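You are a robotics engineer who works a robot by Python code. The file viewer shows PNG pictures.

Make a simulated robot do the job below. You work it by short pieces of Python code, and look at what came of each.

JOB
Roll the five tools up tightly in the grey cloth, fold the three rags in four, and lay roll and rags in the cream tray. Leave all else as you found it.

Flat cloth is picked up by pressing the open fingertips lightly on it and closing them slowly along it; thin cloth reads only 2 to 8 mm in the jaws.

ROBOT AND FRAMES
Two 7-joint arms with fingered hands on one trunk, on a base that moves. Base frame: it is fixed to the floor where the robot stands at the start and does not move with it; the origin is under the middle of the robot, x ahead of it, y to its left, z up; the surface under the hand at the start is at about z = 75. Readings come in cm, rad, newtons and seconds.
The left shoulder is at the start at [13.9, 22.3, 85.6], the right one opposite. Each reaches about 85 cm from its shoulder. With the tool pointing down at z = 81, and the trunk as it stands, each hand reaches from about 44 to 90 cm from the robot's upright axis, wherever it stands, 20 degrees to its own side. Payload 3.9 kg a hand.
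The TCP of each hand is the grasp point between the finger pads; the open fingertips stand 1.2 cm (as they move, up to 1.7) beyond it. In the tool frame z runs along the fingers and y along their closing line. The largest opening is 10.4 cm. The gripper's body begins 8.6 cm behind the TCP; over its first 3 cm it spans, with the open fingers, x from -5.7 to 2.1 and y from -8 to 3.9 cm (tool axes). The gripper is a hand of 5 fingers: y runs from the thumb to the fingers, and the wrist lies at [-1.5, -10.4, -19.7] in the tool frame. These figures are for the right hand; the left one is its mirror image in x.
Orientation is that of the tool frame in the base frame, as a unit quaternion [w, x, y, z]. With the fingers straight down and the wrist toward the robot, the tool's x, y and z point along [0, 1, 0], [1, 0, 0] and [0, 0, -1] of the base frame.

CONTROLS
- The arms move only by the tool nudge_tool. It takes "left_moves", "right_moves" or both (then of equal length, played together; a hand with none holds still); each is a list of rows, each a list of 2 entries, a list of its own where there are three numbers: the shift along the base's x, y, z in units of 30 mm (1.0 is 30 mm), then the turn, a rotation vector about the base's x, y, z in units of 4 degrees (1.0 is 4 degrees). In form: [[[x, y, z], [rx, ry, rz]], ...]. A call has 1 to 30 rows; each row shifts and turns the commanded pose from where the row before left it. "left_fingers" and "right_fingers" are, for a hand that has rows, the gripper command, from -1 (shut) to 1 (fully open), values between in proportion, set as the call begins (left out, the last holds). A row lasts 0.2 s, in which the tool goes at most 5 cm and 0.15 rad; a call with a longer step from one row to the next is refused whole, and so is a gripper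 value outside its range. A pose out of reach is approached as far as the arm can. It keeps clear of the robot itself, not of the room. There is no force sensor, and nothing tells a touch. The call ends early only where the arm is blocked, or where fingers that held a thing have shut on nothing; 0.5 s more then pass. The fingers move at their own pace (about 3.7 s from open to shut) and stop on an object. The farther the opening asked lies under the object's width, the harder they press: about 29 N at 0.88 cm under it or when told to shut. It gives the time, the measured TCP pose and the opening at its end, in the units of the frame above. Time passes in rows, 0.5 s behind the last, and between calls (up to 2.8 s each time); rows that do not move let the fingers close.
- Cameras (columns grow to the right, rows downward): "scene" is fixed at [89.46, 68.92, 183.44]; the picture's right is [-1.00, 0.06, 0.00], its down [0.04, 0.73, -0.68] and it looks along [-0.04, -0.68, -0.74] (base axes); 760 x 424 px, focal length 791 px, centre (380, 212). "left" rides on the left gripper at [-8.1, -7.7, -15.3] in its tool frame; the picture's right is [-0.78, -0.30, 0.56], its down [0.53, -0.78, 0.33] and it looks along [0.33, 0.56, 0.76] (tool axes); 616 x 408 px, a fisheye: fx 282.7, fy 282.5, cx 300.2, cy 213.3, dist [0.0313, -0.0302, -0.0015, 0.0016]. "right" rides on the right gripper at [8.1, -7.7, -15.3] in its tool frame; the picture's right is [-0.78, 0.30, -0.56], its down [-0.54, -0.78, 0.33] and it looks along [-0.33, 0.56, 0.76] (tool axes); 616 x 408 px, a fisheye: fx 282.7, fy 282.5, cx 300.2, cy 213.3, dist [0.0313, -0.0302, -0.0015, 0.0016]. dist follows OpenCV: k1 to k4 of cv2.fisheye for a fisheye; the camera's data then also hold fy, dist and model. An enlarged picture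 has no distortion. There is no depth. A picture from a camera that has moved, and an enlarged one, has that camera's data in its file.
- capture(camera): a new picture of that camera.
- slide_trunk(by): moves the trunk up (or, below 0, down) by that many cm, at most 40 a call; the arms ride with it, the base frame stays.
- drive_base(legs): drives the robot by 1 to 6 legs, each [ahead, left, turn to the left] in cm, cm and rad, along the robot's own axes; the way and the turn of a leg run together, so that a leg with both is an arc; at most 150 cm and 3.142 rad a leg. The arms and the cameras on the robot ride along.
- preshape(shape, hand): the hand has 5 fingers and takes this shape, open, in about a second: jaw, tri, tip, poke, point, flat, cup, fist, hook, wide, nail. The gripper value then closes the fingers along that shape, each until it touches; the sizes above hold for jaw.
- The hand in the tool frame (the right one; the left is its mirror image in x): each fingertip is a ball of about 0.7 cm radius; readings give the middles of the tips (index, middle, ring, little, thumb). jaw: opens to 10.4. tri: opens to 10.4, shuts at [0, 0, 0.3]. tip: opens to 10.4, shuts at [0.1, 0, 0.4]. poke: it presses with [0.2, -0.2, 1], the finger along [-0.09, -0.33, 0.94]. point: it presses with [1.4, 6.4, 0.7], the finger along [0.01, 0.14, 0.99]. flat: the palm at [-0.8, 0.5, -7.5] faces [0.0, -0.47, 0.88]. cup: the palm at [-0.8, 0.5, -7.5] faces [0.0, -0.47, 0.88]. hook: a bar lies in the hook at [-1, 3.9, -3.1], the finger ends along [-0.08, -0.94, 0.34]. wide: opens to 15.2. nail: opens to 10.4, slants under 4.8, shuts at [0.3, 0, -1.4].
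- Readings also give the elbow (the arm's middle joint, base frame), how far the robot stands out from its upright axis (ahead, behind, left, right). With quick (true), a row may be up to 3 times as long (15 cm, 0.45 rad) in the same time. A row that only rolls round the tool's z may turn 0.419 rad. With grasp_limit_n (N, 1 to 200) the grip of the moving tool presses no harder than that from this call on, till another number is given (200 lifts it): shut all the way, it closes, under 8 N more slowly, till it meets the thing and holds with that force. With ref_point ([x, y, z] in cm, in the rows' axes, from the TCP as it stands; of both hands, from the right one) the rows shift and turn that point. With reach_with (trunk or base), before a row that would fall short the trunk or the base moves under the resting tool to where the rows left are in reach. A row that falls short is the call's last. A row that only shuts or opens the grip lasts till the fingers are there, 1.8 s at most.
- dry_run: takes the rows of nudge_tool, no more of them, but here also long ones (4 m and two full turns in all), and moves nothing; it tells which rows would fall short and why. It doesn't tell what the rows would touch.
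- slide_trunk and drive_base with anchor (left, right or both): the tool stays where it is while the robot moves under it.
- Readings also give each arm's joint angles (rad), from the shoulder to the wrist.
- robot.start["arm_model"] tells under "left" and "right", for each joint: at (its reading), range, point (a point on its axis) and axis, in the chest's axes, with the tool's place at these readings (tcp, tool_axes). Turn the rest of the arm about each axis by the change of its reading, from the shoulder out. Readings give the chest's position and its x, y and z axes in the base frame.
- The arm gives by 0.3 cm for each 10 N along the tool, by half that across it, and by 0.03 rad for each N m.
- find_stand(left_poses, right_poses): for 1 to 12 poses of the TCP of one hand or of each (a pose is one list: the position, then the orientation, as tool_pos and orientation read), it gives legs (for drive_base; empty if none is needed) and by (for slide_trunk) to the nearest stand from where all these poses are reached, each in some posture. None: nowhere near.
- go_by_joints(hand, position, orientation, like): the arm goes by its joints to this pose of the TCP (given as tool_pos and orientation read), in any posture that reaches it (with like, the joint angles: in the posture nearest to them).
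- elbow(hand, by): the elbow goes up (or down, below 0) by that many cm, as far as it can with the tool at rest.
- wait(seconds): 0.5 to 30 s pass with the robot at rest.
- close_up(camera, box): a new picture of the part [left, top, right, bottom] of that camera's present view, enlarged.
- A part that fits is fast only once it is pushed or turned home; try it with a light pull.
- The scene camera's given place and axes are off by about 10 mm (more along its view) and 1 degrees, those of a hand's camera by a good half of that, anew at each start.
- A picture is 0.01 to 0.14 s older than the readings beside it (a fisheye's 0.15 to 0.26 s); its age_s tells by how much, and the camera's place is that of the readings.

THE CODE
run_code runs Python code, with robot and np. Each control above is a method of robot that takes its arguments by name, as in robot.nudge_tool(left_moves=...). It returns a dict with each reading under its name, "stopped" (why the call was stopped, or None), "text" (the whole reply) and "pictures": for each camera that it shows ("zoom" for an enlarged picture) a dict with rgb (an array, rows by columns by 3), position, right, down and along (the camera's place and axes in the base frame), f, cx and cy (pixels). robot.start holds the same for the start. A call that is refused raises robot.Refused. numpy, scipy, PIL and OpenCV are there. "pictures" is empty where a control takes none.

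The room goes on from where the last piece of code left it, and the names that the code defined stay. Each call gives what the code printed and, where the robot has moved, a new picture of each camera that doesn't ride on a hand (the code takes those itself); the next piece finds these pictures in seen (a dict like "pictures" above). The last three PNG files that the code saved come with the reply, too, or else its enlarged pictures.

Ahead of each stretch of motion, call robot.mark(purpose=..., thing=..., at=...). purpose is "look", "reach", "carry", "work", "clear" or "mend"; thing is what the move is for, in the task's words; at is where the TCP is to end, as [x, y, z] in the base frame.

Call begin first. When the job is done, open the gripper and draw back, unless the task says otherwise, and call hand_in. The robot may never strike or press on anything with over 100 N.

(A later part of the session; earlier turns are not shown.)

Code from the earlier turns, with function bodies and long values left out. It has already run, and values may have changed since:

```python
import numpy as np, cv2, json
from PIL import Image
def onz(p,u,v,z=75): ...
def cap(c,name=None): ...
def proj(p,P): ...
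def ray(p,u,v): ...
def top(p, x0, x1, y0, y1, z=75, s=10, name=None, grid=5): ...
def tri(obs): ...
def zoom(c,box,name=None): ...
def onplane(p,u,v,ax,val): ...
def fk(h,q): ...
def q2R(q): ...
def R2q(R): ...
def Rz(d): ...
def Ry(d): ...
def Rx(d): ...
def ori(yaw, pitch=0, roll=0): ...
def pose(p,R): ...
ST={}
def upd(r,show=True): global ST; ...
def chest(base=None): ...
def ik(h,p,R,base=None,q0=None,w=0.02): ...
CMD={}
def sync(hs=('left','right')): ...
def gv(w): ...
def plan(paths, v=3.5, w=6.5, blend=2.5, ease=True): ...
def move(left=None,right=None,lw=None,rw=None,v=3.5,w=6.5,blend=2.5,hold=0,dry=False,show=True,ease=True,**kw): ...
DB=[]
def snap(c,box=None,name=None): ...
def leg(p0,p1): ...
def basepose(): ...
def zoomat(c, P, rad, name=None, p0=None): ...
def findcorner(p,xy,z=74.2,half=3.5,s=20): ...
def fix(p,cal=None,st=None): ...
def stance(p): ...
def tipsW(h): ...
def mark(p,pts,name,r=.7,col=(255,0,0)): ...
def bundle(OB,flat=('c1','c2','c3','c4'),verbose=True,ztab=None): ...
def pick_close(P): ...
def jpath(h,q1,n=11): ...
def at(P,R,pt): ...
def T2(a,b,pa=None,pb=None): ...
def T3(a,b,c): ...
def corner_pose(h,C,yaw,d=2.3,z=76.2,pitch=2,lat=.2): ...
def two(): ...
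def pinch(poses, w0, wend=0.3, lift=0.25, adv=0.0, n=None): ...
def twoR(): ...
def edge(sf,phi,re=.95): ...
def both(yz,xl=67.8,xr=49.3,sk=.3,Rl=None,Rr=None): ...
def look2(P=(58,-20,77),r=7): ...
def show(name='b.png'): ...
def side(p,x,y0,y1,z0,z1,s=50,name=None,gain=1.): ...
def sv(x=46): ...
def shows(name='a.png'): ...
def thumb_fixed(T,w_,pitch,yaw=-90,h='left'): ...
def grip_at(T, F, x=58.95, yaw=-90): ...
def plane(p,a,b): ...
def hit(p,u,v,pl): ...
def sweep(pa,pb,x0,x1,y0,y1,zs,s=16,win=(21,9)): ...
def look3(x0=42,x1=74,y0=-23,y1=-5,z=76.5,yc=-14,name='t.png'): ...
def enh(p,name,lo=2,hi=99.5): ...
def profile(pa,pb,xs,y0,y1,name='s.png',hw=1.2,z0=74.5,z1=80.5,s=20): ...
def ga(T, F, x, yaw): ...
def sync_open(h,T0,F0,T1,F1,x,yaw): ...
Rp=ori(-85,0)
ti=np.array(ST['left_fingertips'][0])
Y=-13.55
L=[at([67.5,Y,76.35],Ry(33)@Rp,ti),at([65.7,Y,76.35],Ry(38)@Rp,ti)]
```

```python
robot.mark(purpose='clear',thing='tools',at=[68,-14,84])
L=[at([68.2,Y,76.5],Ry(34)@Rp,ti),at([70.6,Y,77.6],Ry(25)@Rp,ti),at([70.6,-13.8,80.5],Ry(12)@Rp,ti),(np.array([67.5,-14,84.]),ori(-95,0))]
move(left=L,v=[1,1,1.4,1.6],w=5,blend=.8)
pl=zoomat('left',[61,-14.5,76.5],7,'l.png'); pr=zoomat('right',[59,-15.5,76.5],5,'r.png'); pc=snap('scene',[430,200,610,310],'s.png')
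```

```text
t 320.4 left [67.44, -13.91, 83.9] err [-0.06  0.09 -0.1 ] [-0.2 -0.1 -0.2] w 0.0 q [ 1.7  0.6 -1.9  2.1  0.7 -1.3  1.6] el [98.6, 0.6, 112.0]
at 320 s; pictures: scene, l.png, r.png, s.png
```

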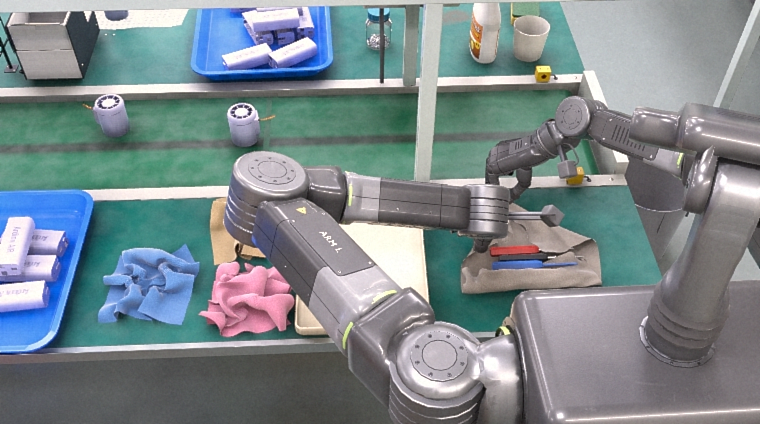

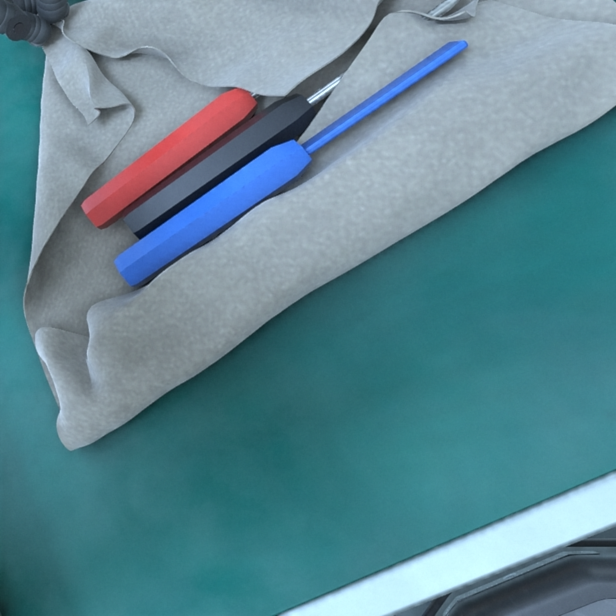

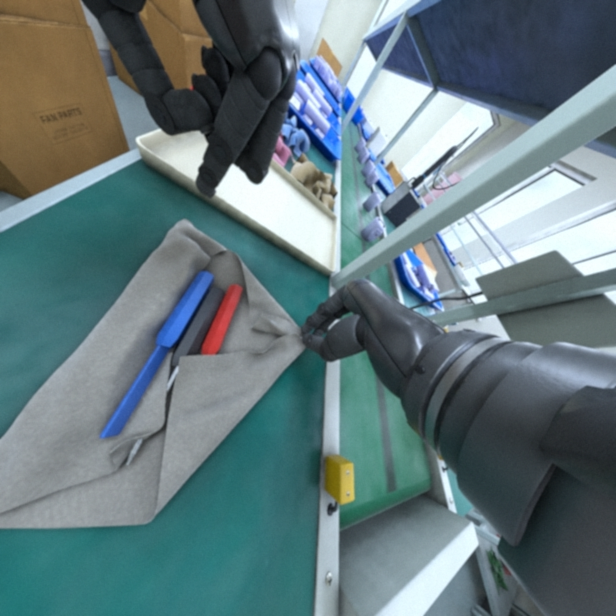

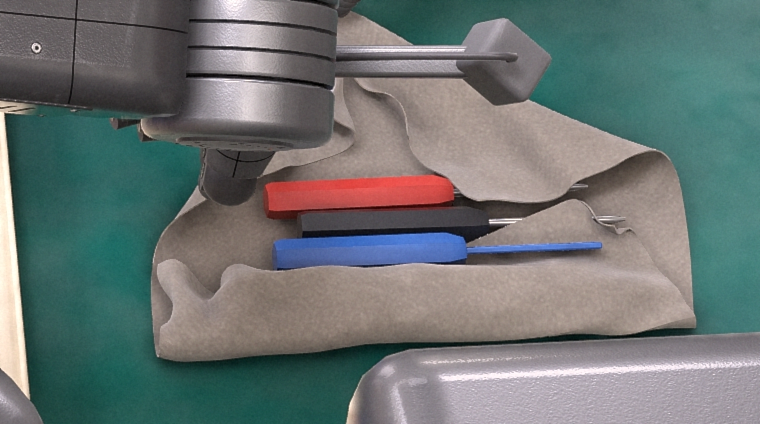

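```python
ps=snap('scene',[280,170,620,350])
Image.fromarray(top(fix(ps),66,102,-40,0,77.4,18,None,grid=2)).save('t.png')
old=[p for p in DB if p['cam']=='scene' and p['f']<1500][:1]; print([ (p['id'],p['f']) for p in DB if p['cam']=='scene' and p['f']<1500])
Image.fromarray(top(fix(old[0]),66,102,-40,0,77.4,18,None,grid=2)).save('s.png')
```

```text
[(0, 791.2), (208, 791.2)]
at 320 s; pictures: t.png, s.png
```

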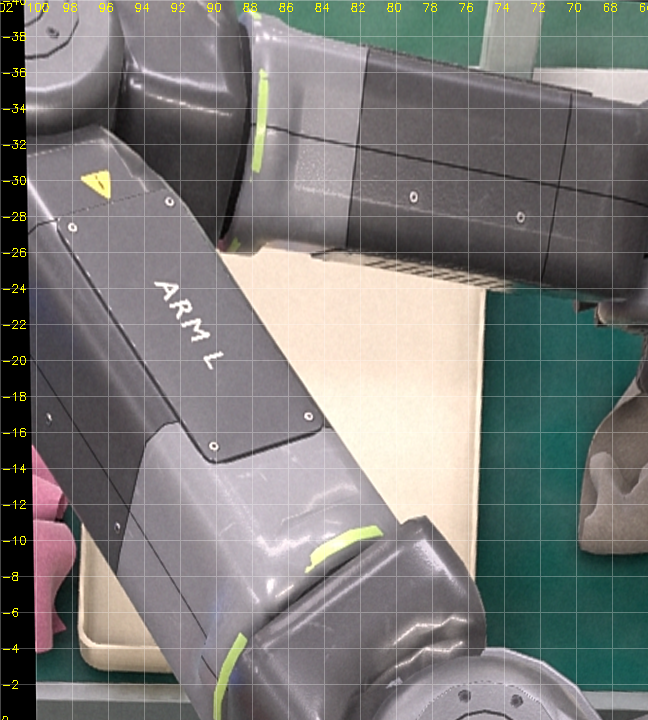

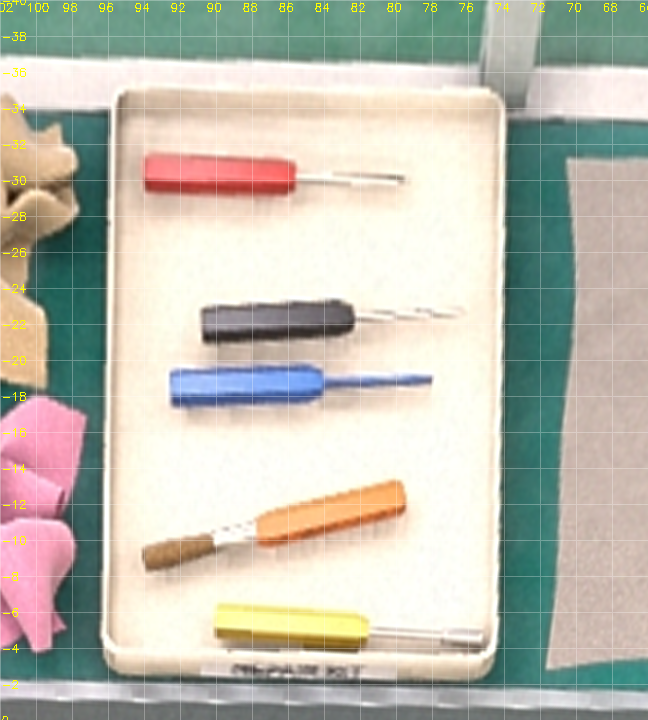

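```python
pl=zoomat('left',[59,-15,76],7.5); pr=zoomat('right',[58,-16,76],4)
Image.fromarray(np.vstack([top(fix(q),43,73,-23,-8,76.3,30,None,grid=1) for q in(pc,pl)])).save('t.png')
pr=snap('right',[250,20,470,300],'r.png')
print(proj(fix(snap('right')),np.array([[66,-14,76],[50,-16,76]])))
```

```text
[[121.34 119.63]
 [ 64.53 349.96]]
at 320 s; pictures: t.png, r.png
```

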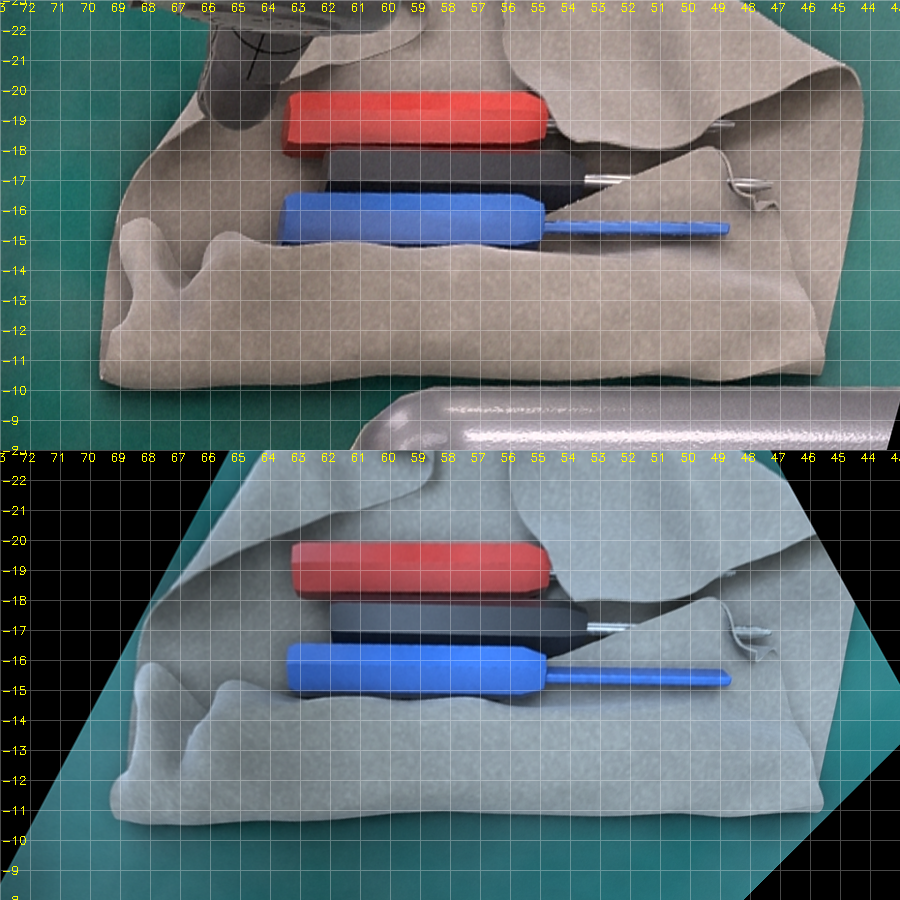

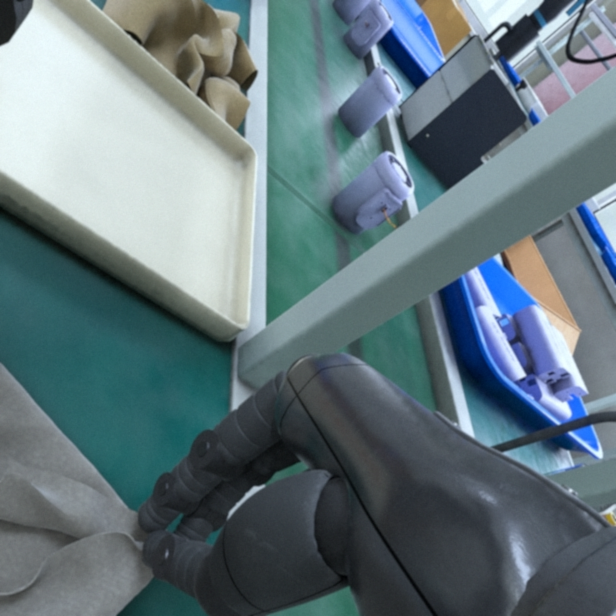

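```python
pr=snap('right',[50,110,190,250],'r.png'); pr2=snap('right',[20,250,160,400],'l.png')
```

```text
at 320 s; pictures: r.png, l.png
```

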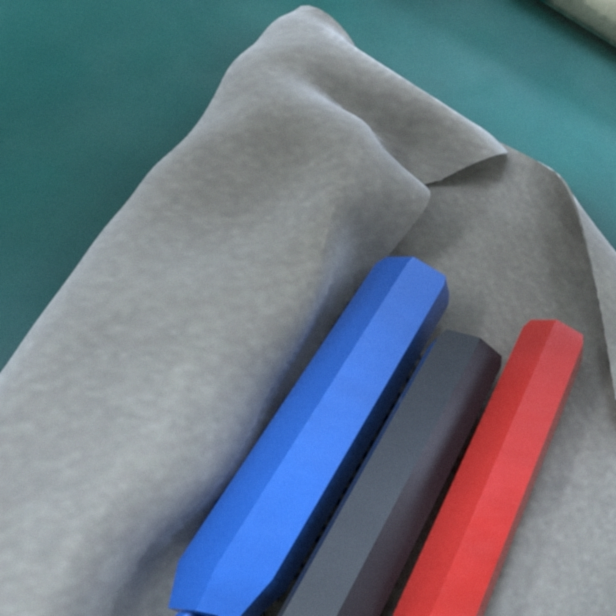

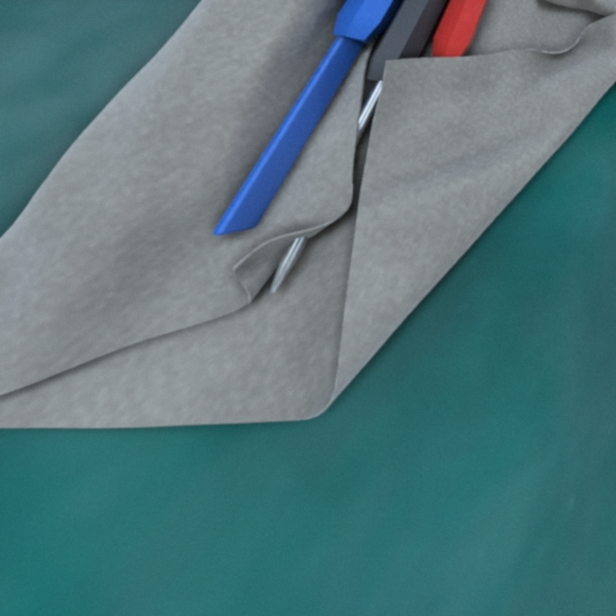

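```python
robot.mark(purpose='mend',thing='grey cloth',at=[59.7,-13.1,80])
upd(robot.preshape(shape='tri',hand='left'),False); print(ST['left_fingertips'],ST['left_grip_width'])
RL=ori(-189,1)
pA=zoomat('left',[59,-13.5,77],4)
move(left=[(np.array([63,-12.8,83.]),ori(-150,1)),(np.array([59.7,-13.0,80.]),RL)],lw=4.1,v=1.2,w=7,hold=1)
print(tipsW('left').round(2))
pB=zoomat('left',[59,-13.5,77],4,'l.png'); pr=snap('right',[20,110,200,330],'r.png'); pc=snap('scene',[430,200,610,310],'s.png')
```

```text
[[-0.81, 5.57, 0.45], [0.9, 5.51, 0.32], [2.48, -0.75, -5.5], [3.68, -0.89, -6.13], [0.08, -5.7, 0.22]] 9.68
t 325.4 left [59.66, -12.98, 79.91] err [-0.04  0.02 -0.09] [0.2 0.4 0.1] w 4.14 q [ 1.6  0.5 -1.9  1.6  2.1 -0.7 -0.9] el [94.8, -1.5, 109.7]
[[ 57.08 -11.72  79.57]
 [ 56.73 -13.4   79.59]
 [ 60.15 -15.58  85.38]
 [ 60.01 -16.72  86.09]
 [ 62.42 -13.42  79.47]]
at 325 s; pictures: scene, l.png, r.png, s.png
```

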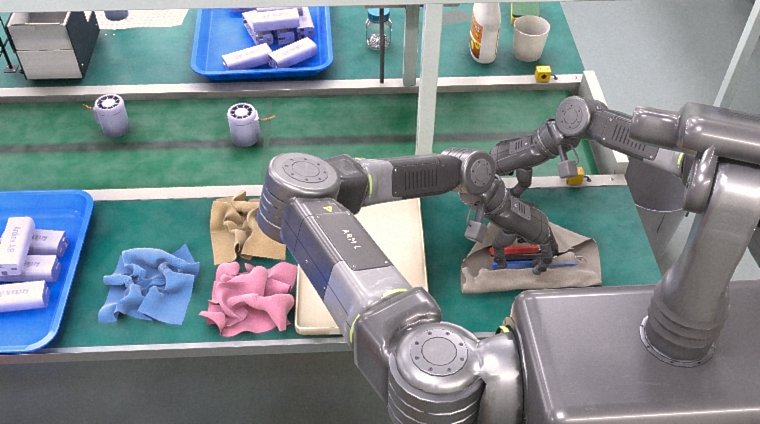

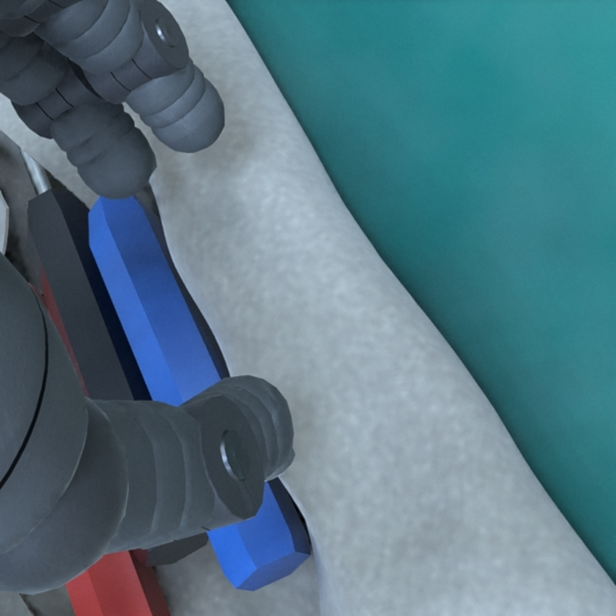

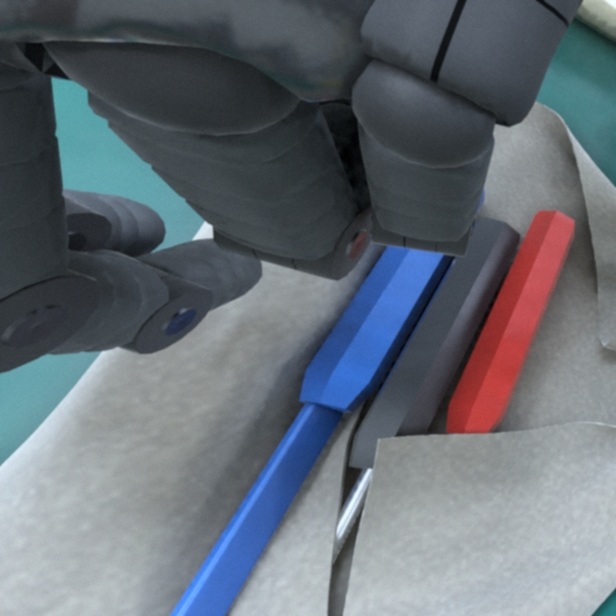

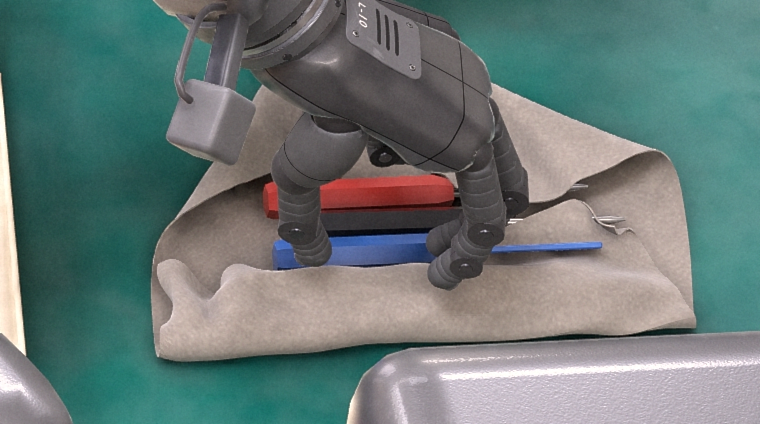

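```python
profile(pA,pB,[62.5,60.5,58.5,57],-18,-8,name='s.png',hw=.8,z1=79.5)
```

```text
at 325 s; pictures: s.png
```

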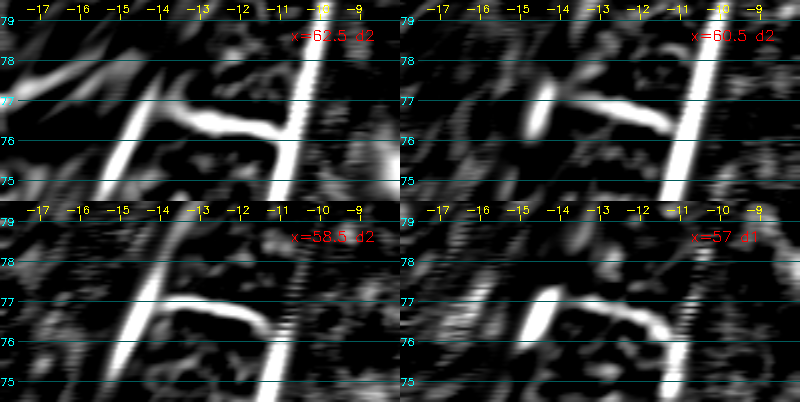

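```python
RL=ori(-189,0); P=np.array([60.1,-13.1,77.72])
robot.mark(purpose='mend',thing='grey cloth',at=P.tolist())
move(left=[(P,RL)],v=.7,hold=1,grasp_limit_n=12); print(tipsW('left').round(2))
pinch({'left':0},4.1,wend=.2,lift=.3)
pB=zoomat('left',[59,-14,77],5,'l.png'); pr=snap('right',[20,110,200,330],'r.png'); pc=snap('scene',[430,200,610,310],'s.png')
```

```text
t 326.7 left [60.03, -13.1, 77.9] err [-0.07  0.    0.18] [-0.2  0.4 -0. ] w 4.16 q [ 1.6  0.5 -1.9  1.6  2.  -0.7 -1. ] el [94.5, -1.51, 108.7]
[[ 57.46 -11.84  77.5 ]
 [ 57.11 -13.52  77.53]
 [ 60.42 -15.65  83.41]
 [ 60.28 -16.78  84.12]
 [ 62.79 -13.55  77.51]]
left [60.15, -13.11, 77.88] 0.0 [[-0.86, -0.08, 0.29], [0.99, -0.39, 0.25], [2.5, -0.49, -6.45], [3.71, -0.63, -6.93], [-0.01, -0.27, 0.27]] None
at 332 s; pictures: scene, l.png, r.png, s.png
```

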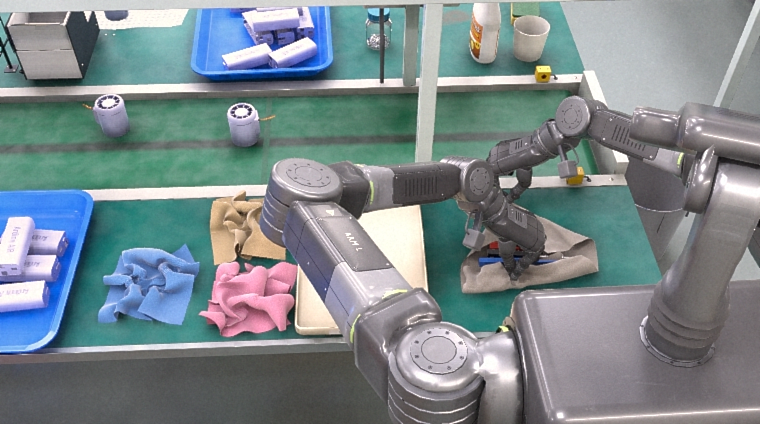

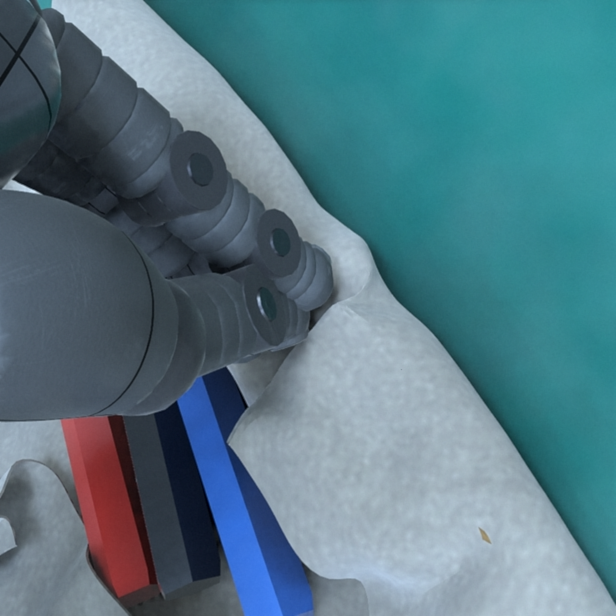

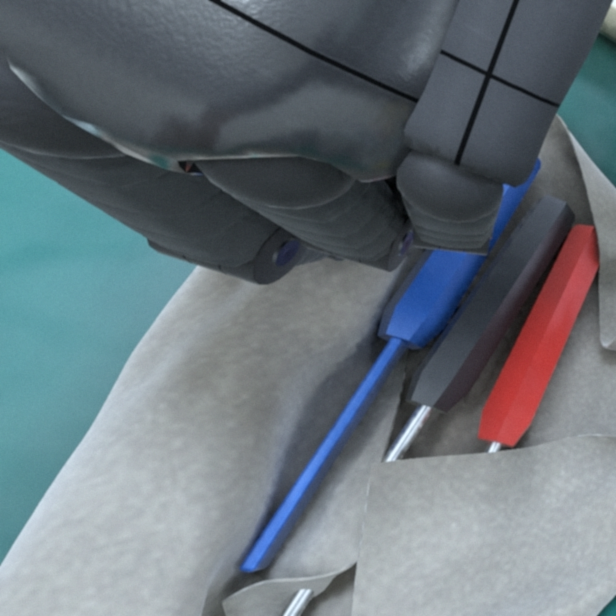

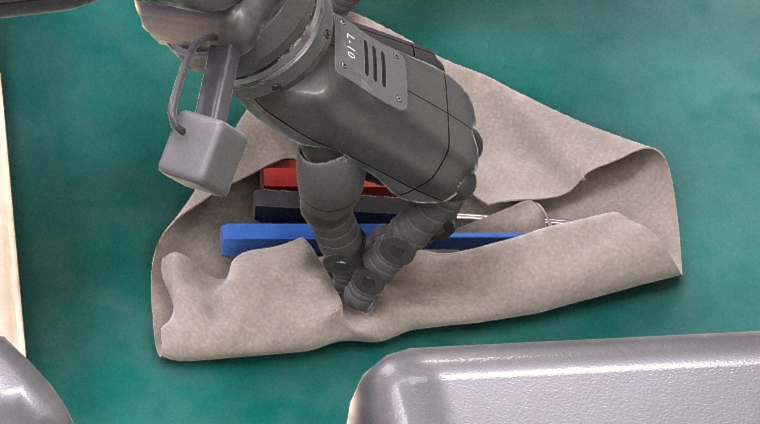

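```python
move(left=[(CMD['left'][0]+[-.8,0,2.0],None)],v=.7)
pB=zoomat('left',[59,-14,77],5,'l.png'); pr=snap('right',[20,110,200,330],'r.png'); pc=snap('scene',[430,200,610,310],'s.png')
```

```text
t 335.7 left [59.32, -13.09, 79.86] err [ 0.02  0.01 -0.16] [-0.1  0.2 -0. ] w 0.0 q [ 1.6  0.5 -1.9  1.6  2.  -0.7 -0.9] el [94.3, -1.8, 109.8]
at 336 s; pictures: scene, l.png, r.png, s.png
```

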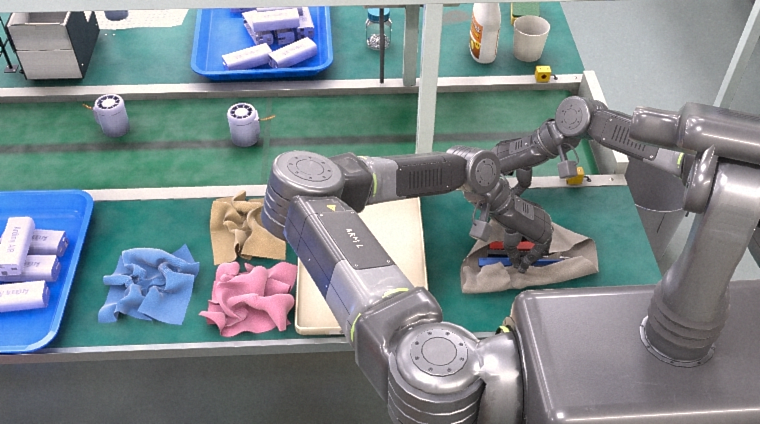

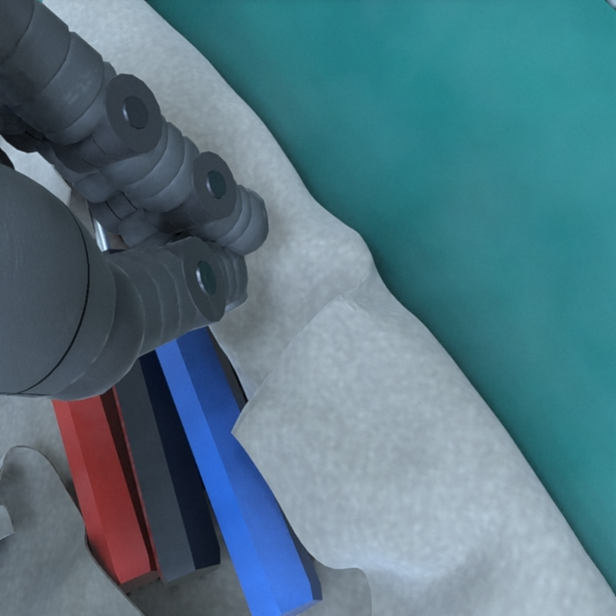

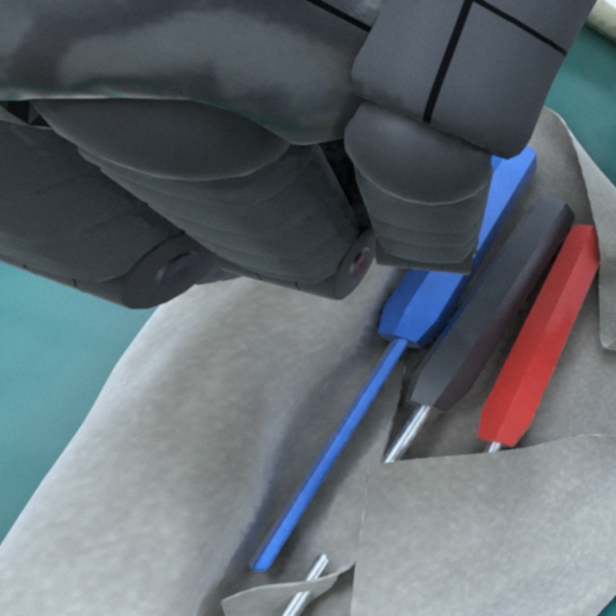

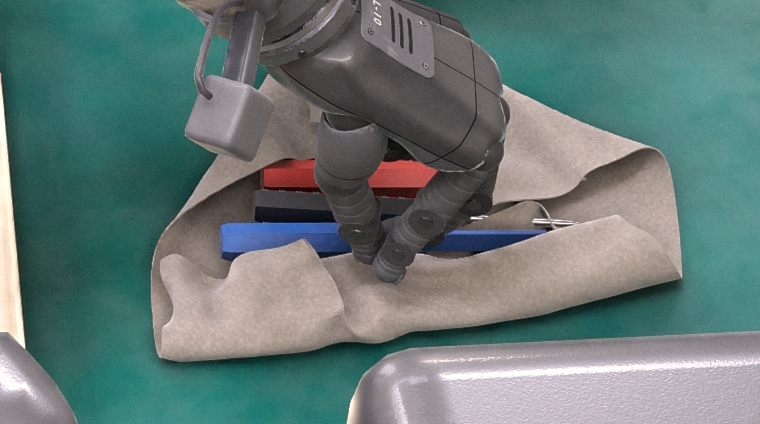

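```python
robot.mark(purpose='mend',thing='tools',at=[61.5,-15.6,83])
move(left=[(np.array([61.3,-15.4,83.]),ori(-180,0))],lw=9.6,v=.35,w=1,hold=5)
print(tipsW('left').round(2))
pl=zoomat('left',[58,-15.5,76],7.5,'l.png'); pc=snap('scene',[430,200,610,310],'s.png')
Image.fromarray(np.vstack([top(fix(q),43,73,-23,-8,76.2,30,None,grid=1) for q in(pc,pl)])).save('t.png')
```

```text
t 340.2 left [61.27, -15.47, 82.91] err [-0.03 -0.07 -0.09] [ 0.  0. -0.] w 9.66 q [ 1.7  0.5 -1.9  1.6  2.  -0.7 -0.8] el [95.9, -1.1, 112.2]
[[ 55.93 -14.7   82.46]
 [ 55.69 -16.4   82.57]
 [ 61.98 -17.97  88.47]
 [ 62.02 -19.04  89.15]
 [ 66.86 -15.47  82.67]]
at 340 s; pictures: scene, l.png, s.png, t.png
```

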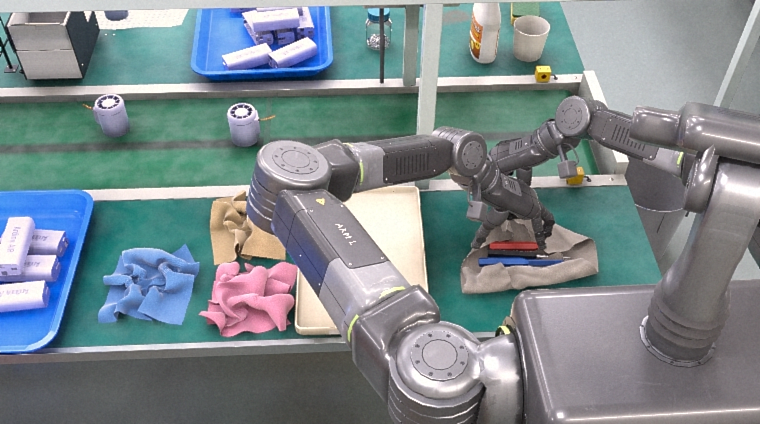

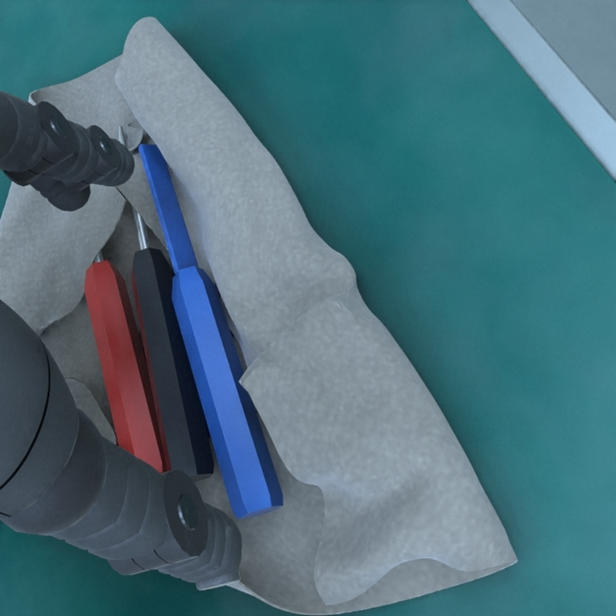

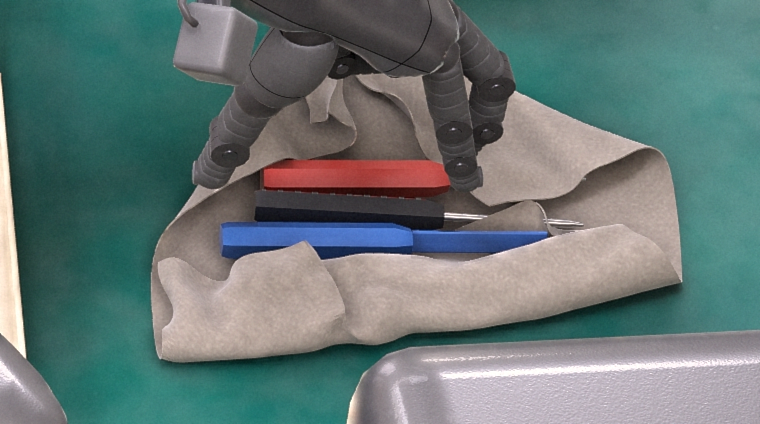

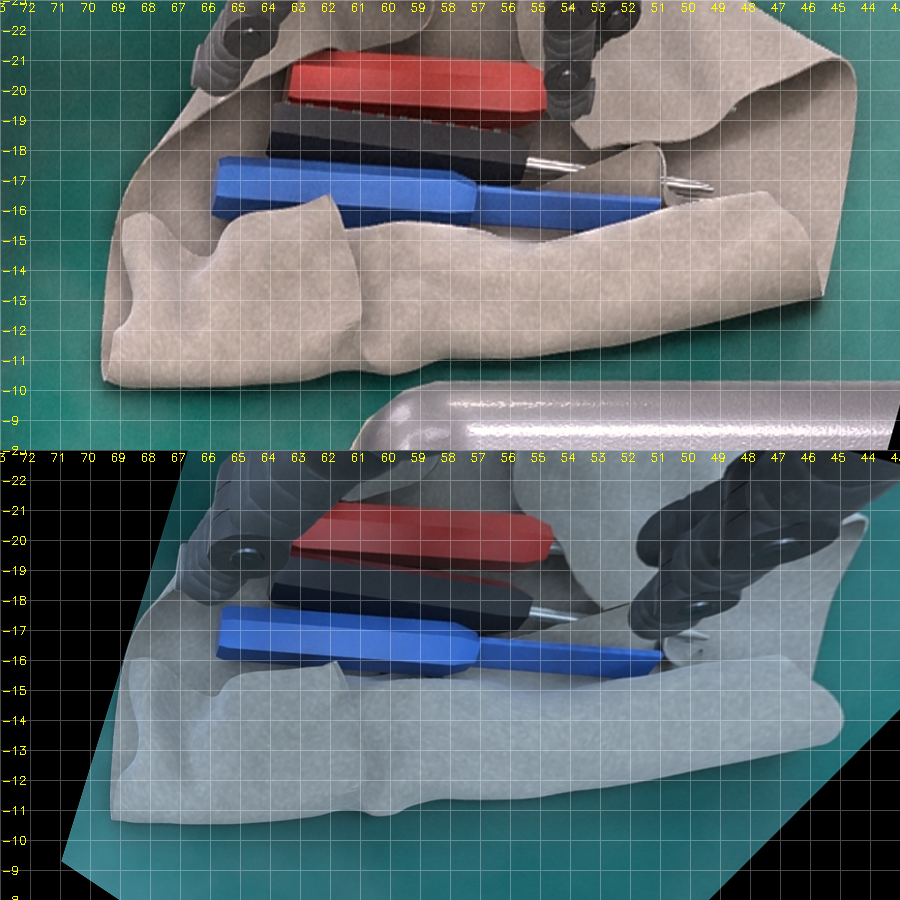

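```python
XB=60.1; YW=-94
Pa,wa=grip_at((-15.5,77.55),(-17.4,77.45),XB,YW); print(wa)
robot.mark(purpose='mend',thing='tools',at=Pa[0].tolist())
move(left=[(np.array([60.6,-16.0,81.]),ori(-125,0)),(Pa[0]+[0,0,1.2],Pa[1])],lw=wa,v=1.0,w=5.5,hold=1)
move(left=[Pa],v=.6)
print(tipsW('left').round(2))
pl=zoomat('left',[59,-16.5,76.5],4,'l.png'); pr=snap('right',[40,110,220,330],'r.png')
```

```text
0.48262975904404315
t 344.2 left [59.98, -16.48, 78.87] err [-0.12 -0.02 -0.18] [-0.3  0.1  0.2] w 0.57 q [ 1.6  0.4 -1.9  1.8  0.7 -1.2  1.7] el [90.6, -3.1, 108.9]
t 345.0 left [60.03, -16.52, 77.72] err [-0.07 -0.06 -0.13] [-0.3 -0.   0.2] w 0.57 q [ 1.5  0.4 -1.9  1.8  0.7 -1.2  1.7] el [90.5, -3.1, 108.1]
[[ 59.19 -17.4   77.34]
 [ 60.9  -17.53  77.43]
 [ 62.57 -16.1   83.4 ]
 [ 63.73 -16.09  83.96]
 [ 60.11 -15.58  77.5 ]]
at 345 s; pictures: scene, l.png, r.png
```

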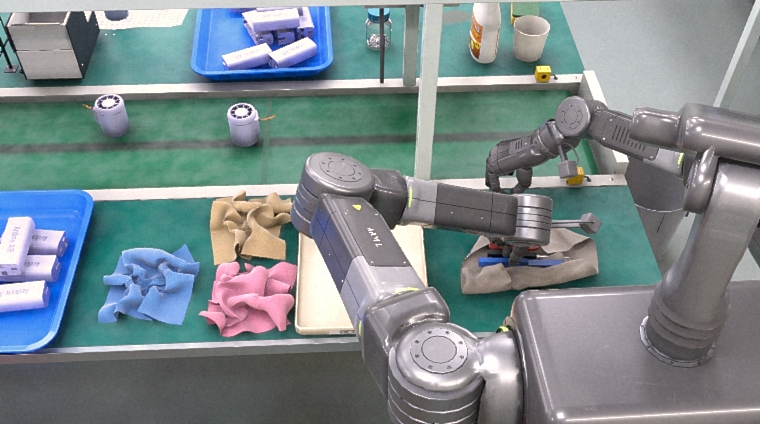

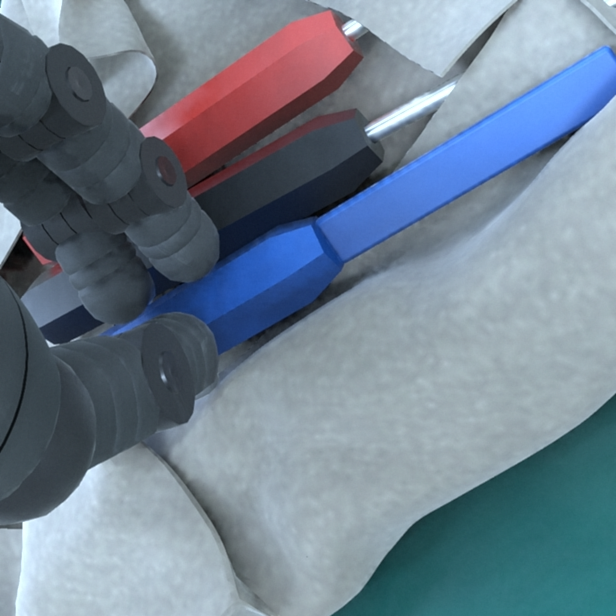

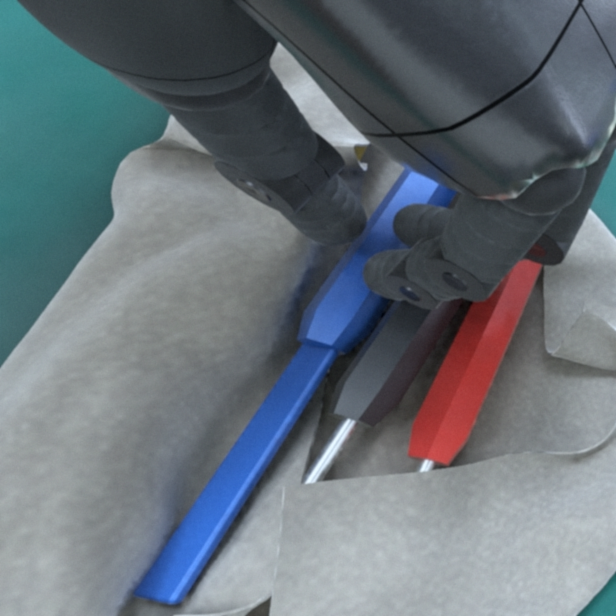

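```python
Pb,wb=grip_at((-15.25,77.25),(-17.95,77.2),XB,YW); Pc,wc=grip_at((-15.0,76.5),(-18.6,76.4),XB,YW); print(wb,wc)
robot.mark(purpose='mend',thing='tools',at=Pc[0].tolist())
move(left=[Pb,Pc],lw=wc,v=.3,blend=.1,hold=1)
print(tipsW('left').round(2))
pr=snap('right',[40,110,220,330],'r0.png')
move(left=[(Pc[0]+[0,.15,0],None)],lw=.9,v=.1,hold=3,grasp_limit_n=12)
print(tipsW('left').round(2))
move(left=[(Pc[0]+[0.3,0,1.0],None),(Pc[0]+[1,-.3,3.2],None)],v=.8)
pl=zoomat('left',[58,-16.5,77],6,'l.png'); pr=snap('right',[20,110,220,350],'r.png')
```

```text
1.2804629232781548 2.1813886210738223
t 346.3 left [60.05, -16.87, 76.84] err [-0.05 -0.07  0.04] [-0.5 -0.3  0.1] w 2.36 q [ 1.5  0.4 -1.9  1.8  0.7 -1.2  1.7] el [90.1, -3.1, 107.8]
[[ 59.08 -18.63  76.43]
 [ 60.83 -18.73  76.39]
 [ 62.57 -16.29  82.52]
 [ 63.73 -16.27  83.07]
 [ 60.16 -15.02  76.63]]
t 348.5 left [60.01, -16.76, 76.64] err [-0.09 -0.11 -0.16] [-0.3 -0.4  0.1] w 1.25 q [ 1.5  0.4 -1.9  1.8  0.7 -1.2  1.7] el [90.1, -3.1, 107.7]
[[ 59.12 -17.84  76.25]
 [ 60.86 -18.07  76.35]
 [ 62.55 -16.29  83.07]
 [ 63.69 -16.37  83.53]
 [ 60.09 -15.39  76.43]]
t 350.1 left [61.06, -17.17, 79.84] err [-0.04 -0.07 -0.16] [-0.3 -0.4  0.1] w 1.23 q [ 1.6  0.4 -1.9  1.9  0.7 -1.2  1.7] el [91.5, -2.8, 109.5]
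at 350 s; pictures: scene, r0.png, l.png, r.png
```

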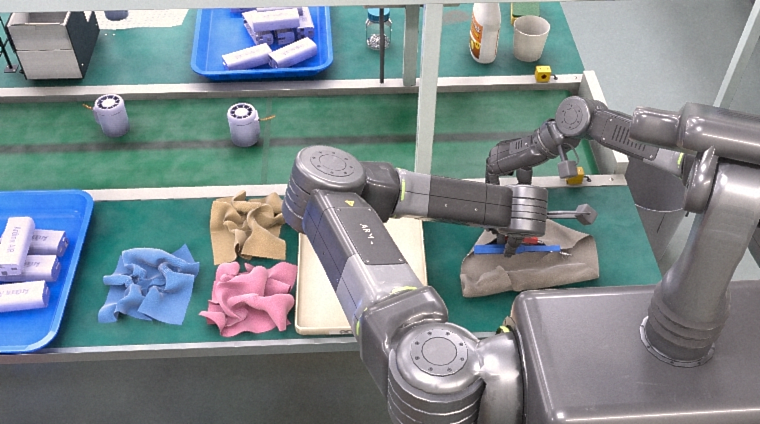

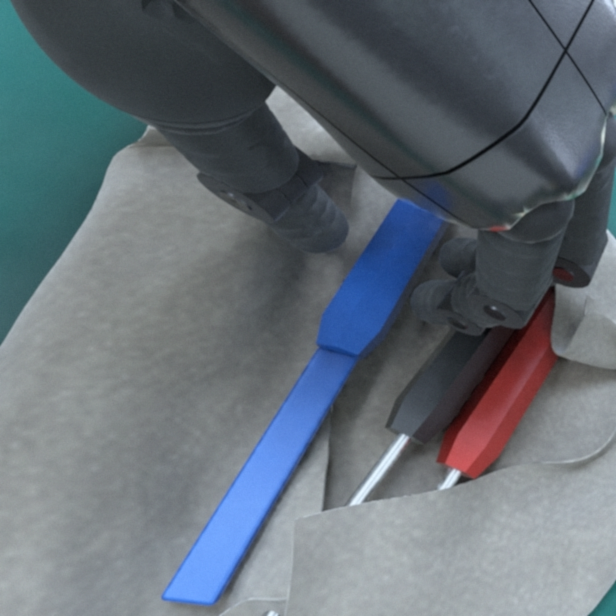

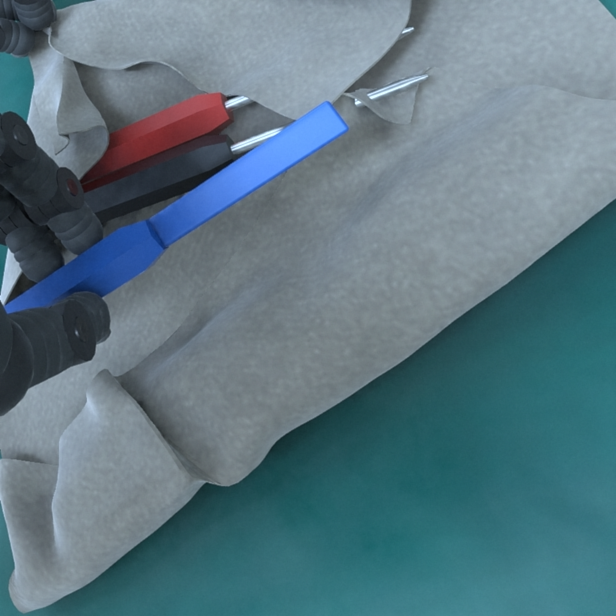

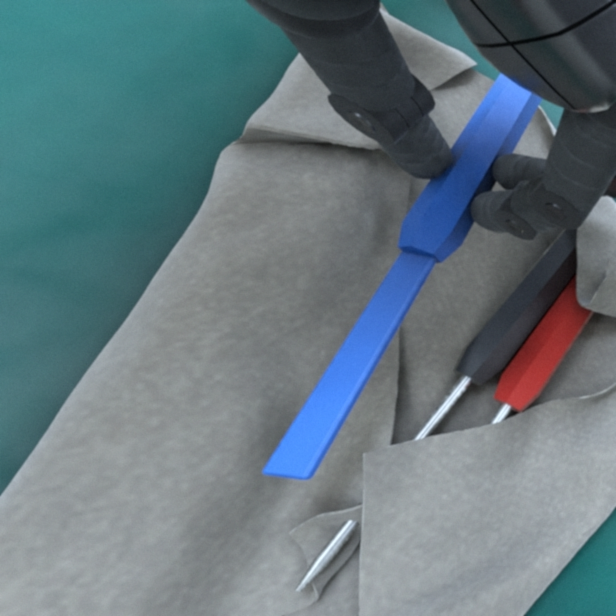

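```python
Rb=CMD['left'][1]
robot.mark(purpose='mend',thing='tools',at=[87.2,-15,77.05])
move(left=[(np.array([66,-16.5,82.]),Rb),(np.array([85.5,-15,81.5]),Rb),(np.array([87.4,-15,79]),Rb),(np.array([87.4,-15,77.0]),Rb)],v=[2.5,3.5,1.8,.9],blend=2)
move(left=[(None,None)],lw=3.2,hold=3)
pt=zoomat('left',[85,-15,76],7,'r.png'); pc=snap('scene',[430,190,610,310],'s.png'); pr=snap('right',[20,110,220,350],'l.png')
Image.fromarray(top(fix(pc),43,73,-26,-7,76.,30,None,grid=1)).save('t.png')
```

```text
t 353.0 left [87.4, -15.05, 76.99] err [ 0.   -0.05 -0.01] [-0.3 -0.2 -0. ] w 1.19 q [ 1.6  1.2 -2.1  2.   0.6 -0.8  1.3] el [109.8, 13.0, 110.7]
t 355.7 left [87.32, -14.97, 76.88] err [-0.08  0.03 -0.12] [-0.1 -0.2  0.1] w 3.27 q [ 1.6  1.2 -2.1  2.   0.6 -0.8  1.3] el [109.8, 13.0, 110.7]
at 356 s; pictures: scene, s.png, l.png, t.png
```

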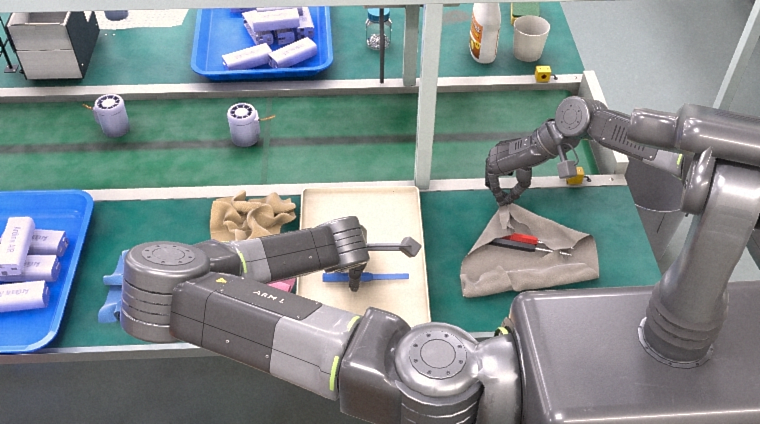

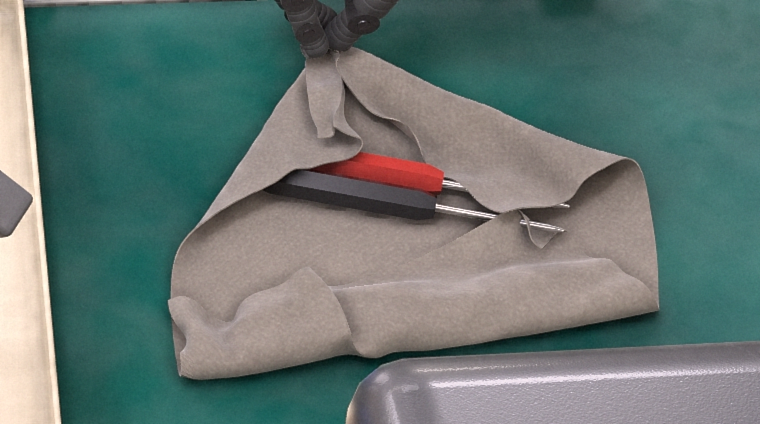

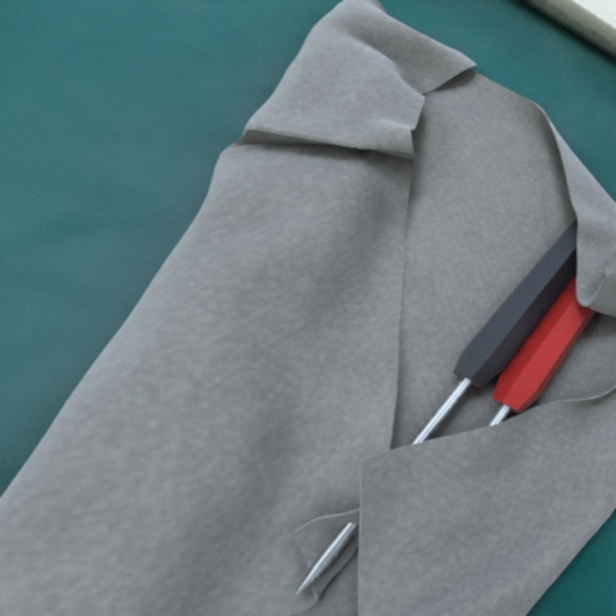

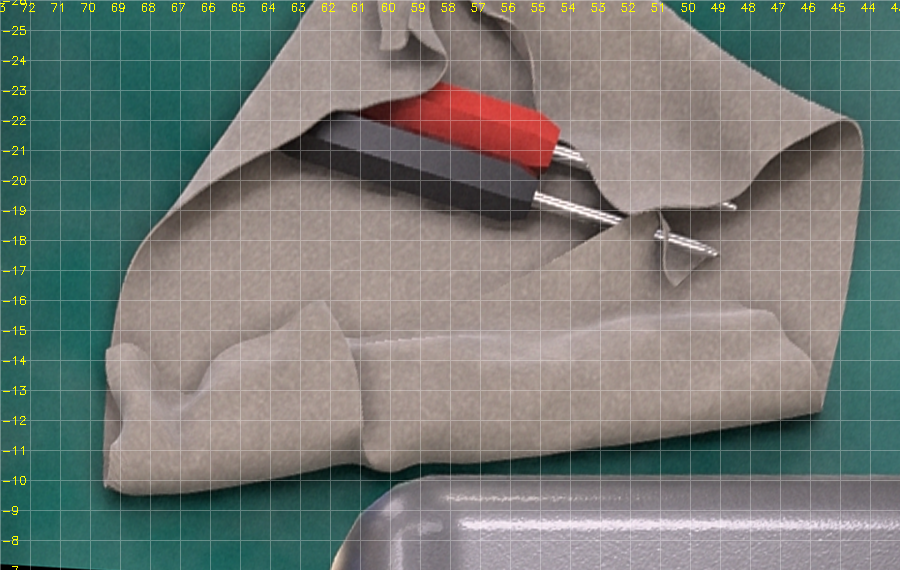

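```python
RL=ori(-180,3)
robot.mark(purpose='mend',thing='grey cloth',at=[61.7,-13.6,80.3])
move(left=[(np.array([87.2,-15,80.]),None),(np.array([76,-14.5,83.]),ori(-135,1)),(np.array([65,-13.8,82.5]),ori(-175,3))],lw=3.0,v=[1.5,3,3],w=7.5,blend=2)
pA=zoomat('left',[61.5,-13.5,77],4)
move(left=[(np.array([61.7,-13.6,80.3]),RL)],v=1.2)
pB=zoomat('left',[61.5,-13.5,77],4,'l.png')
profile(pA,pB,[64,62.5,60,58.5],-18,-8,name='s.png',hw=.6,z1=79.5)
print(tipsW('left').round(2)); pr=snap('right',[50,110,190,250],'r.png')
```

```text
t 359.1 left [64.89, -13.79, 82.4] err [-0.11  0.01 -0.1 ] [-0.3 -0.   0. ] w 3.02 q [ 1.7  0.7 -1.9  1.8  2.  -0.6 -0.7] el [100.3, 1.71, 111.9]
t 360.6 left [61.63, -13.62, 80.2] err [-0.07 -0.02 -0.1 ] [ 0.2  0.1 -0. ] w 3.02 q [ 1.6  0.6 -1.9  1.7  2.  -0.7 -0.8] el [97.4, -0.1, 109.8]
[[ 59.44 -12.74  79.93]
 [ 59.35 -14.38  79.89]
 [ 62.6  -16.15  85.7 ]
 [ 62.72 -17.21  86.33]
 [ 63.95 -13.63  79.74]]
at 361 s; pictures: scene, l.png, s.png, r.png
```

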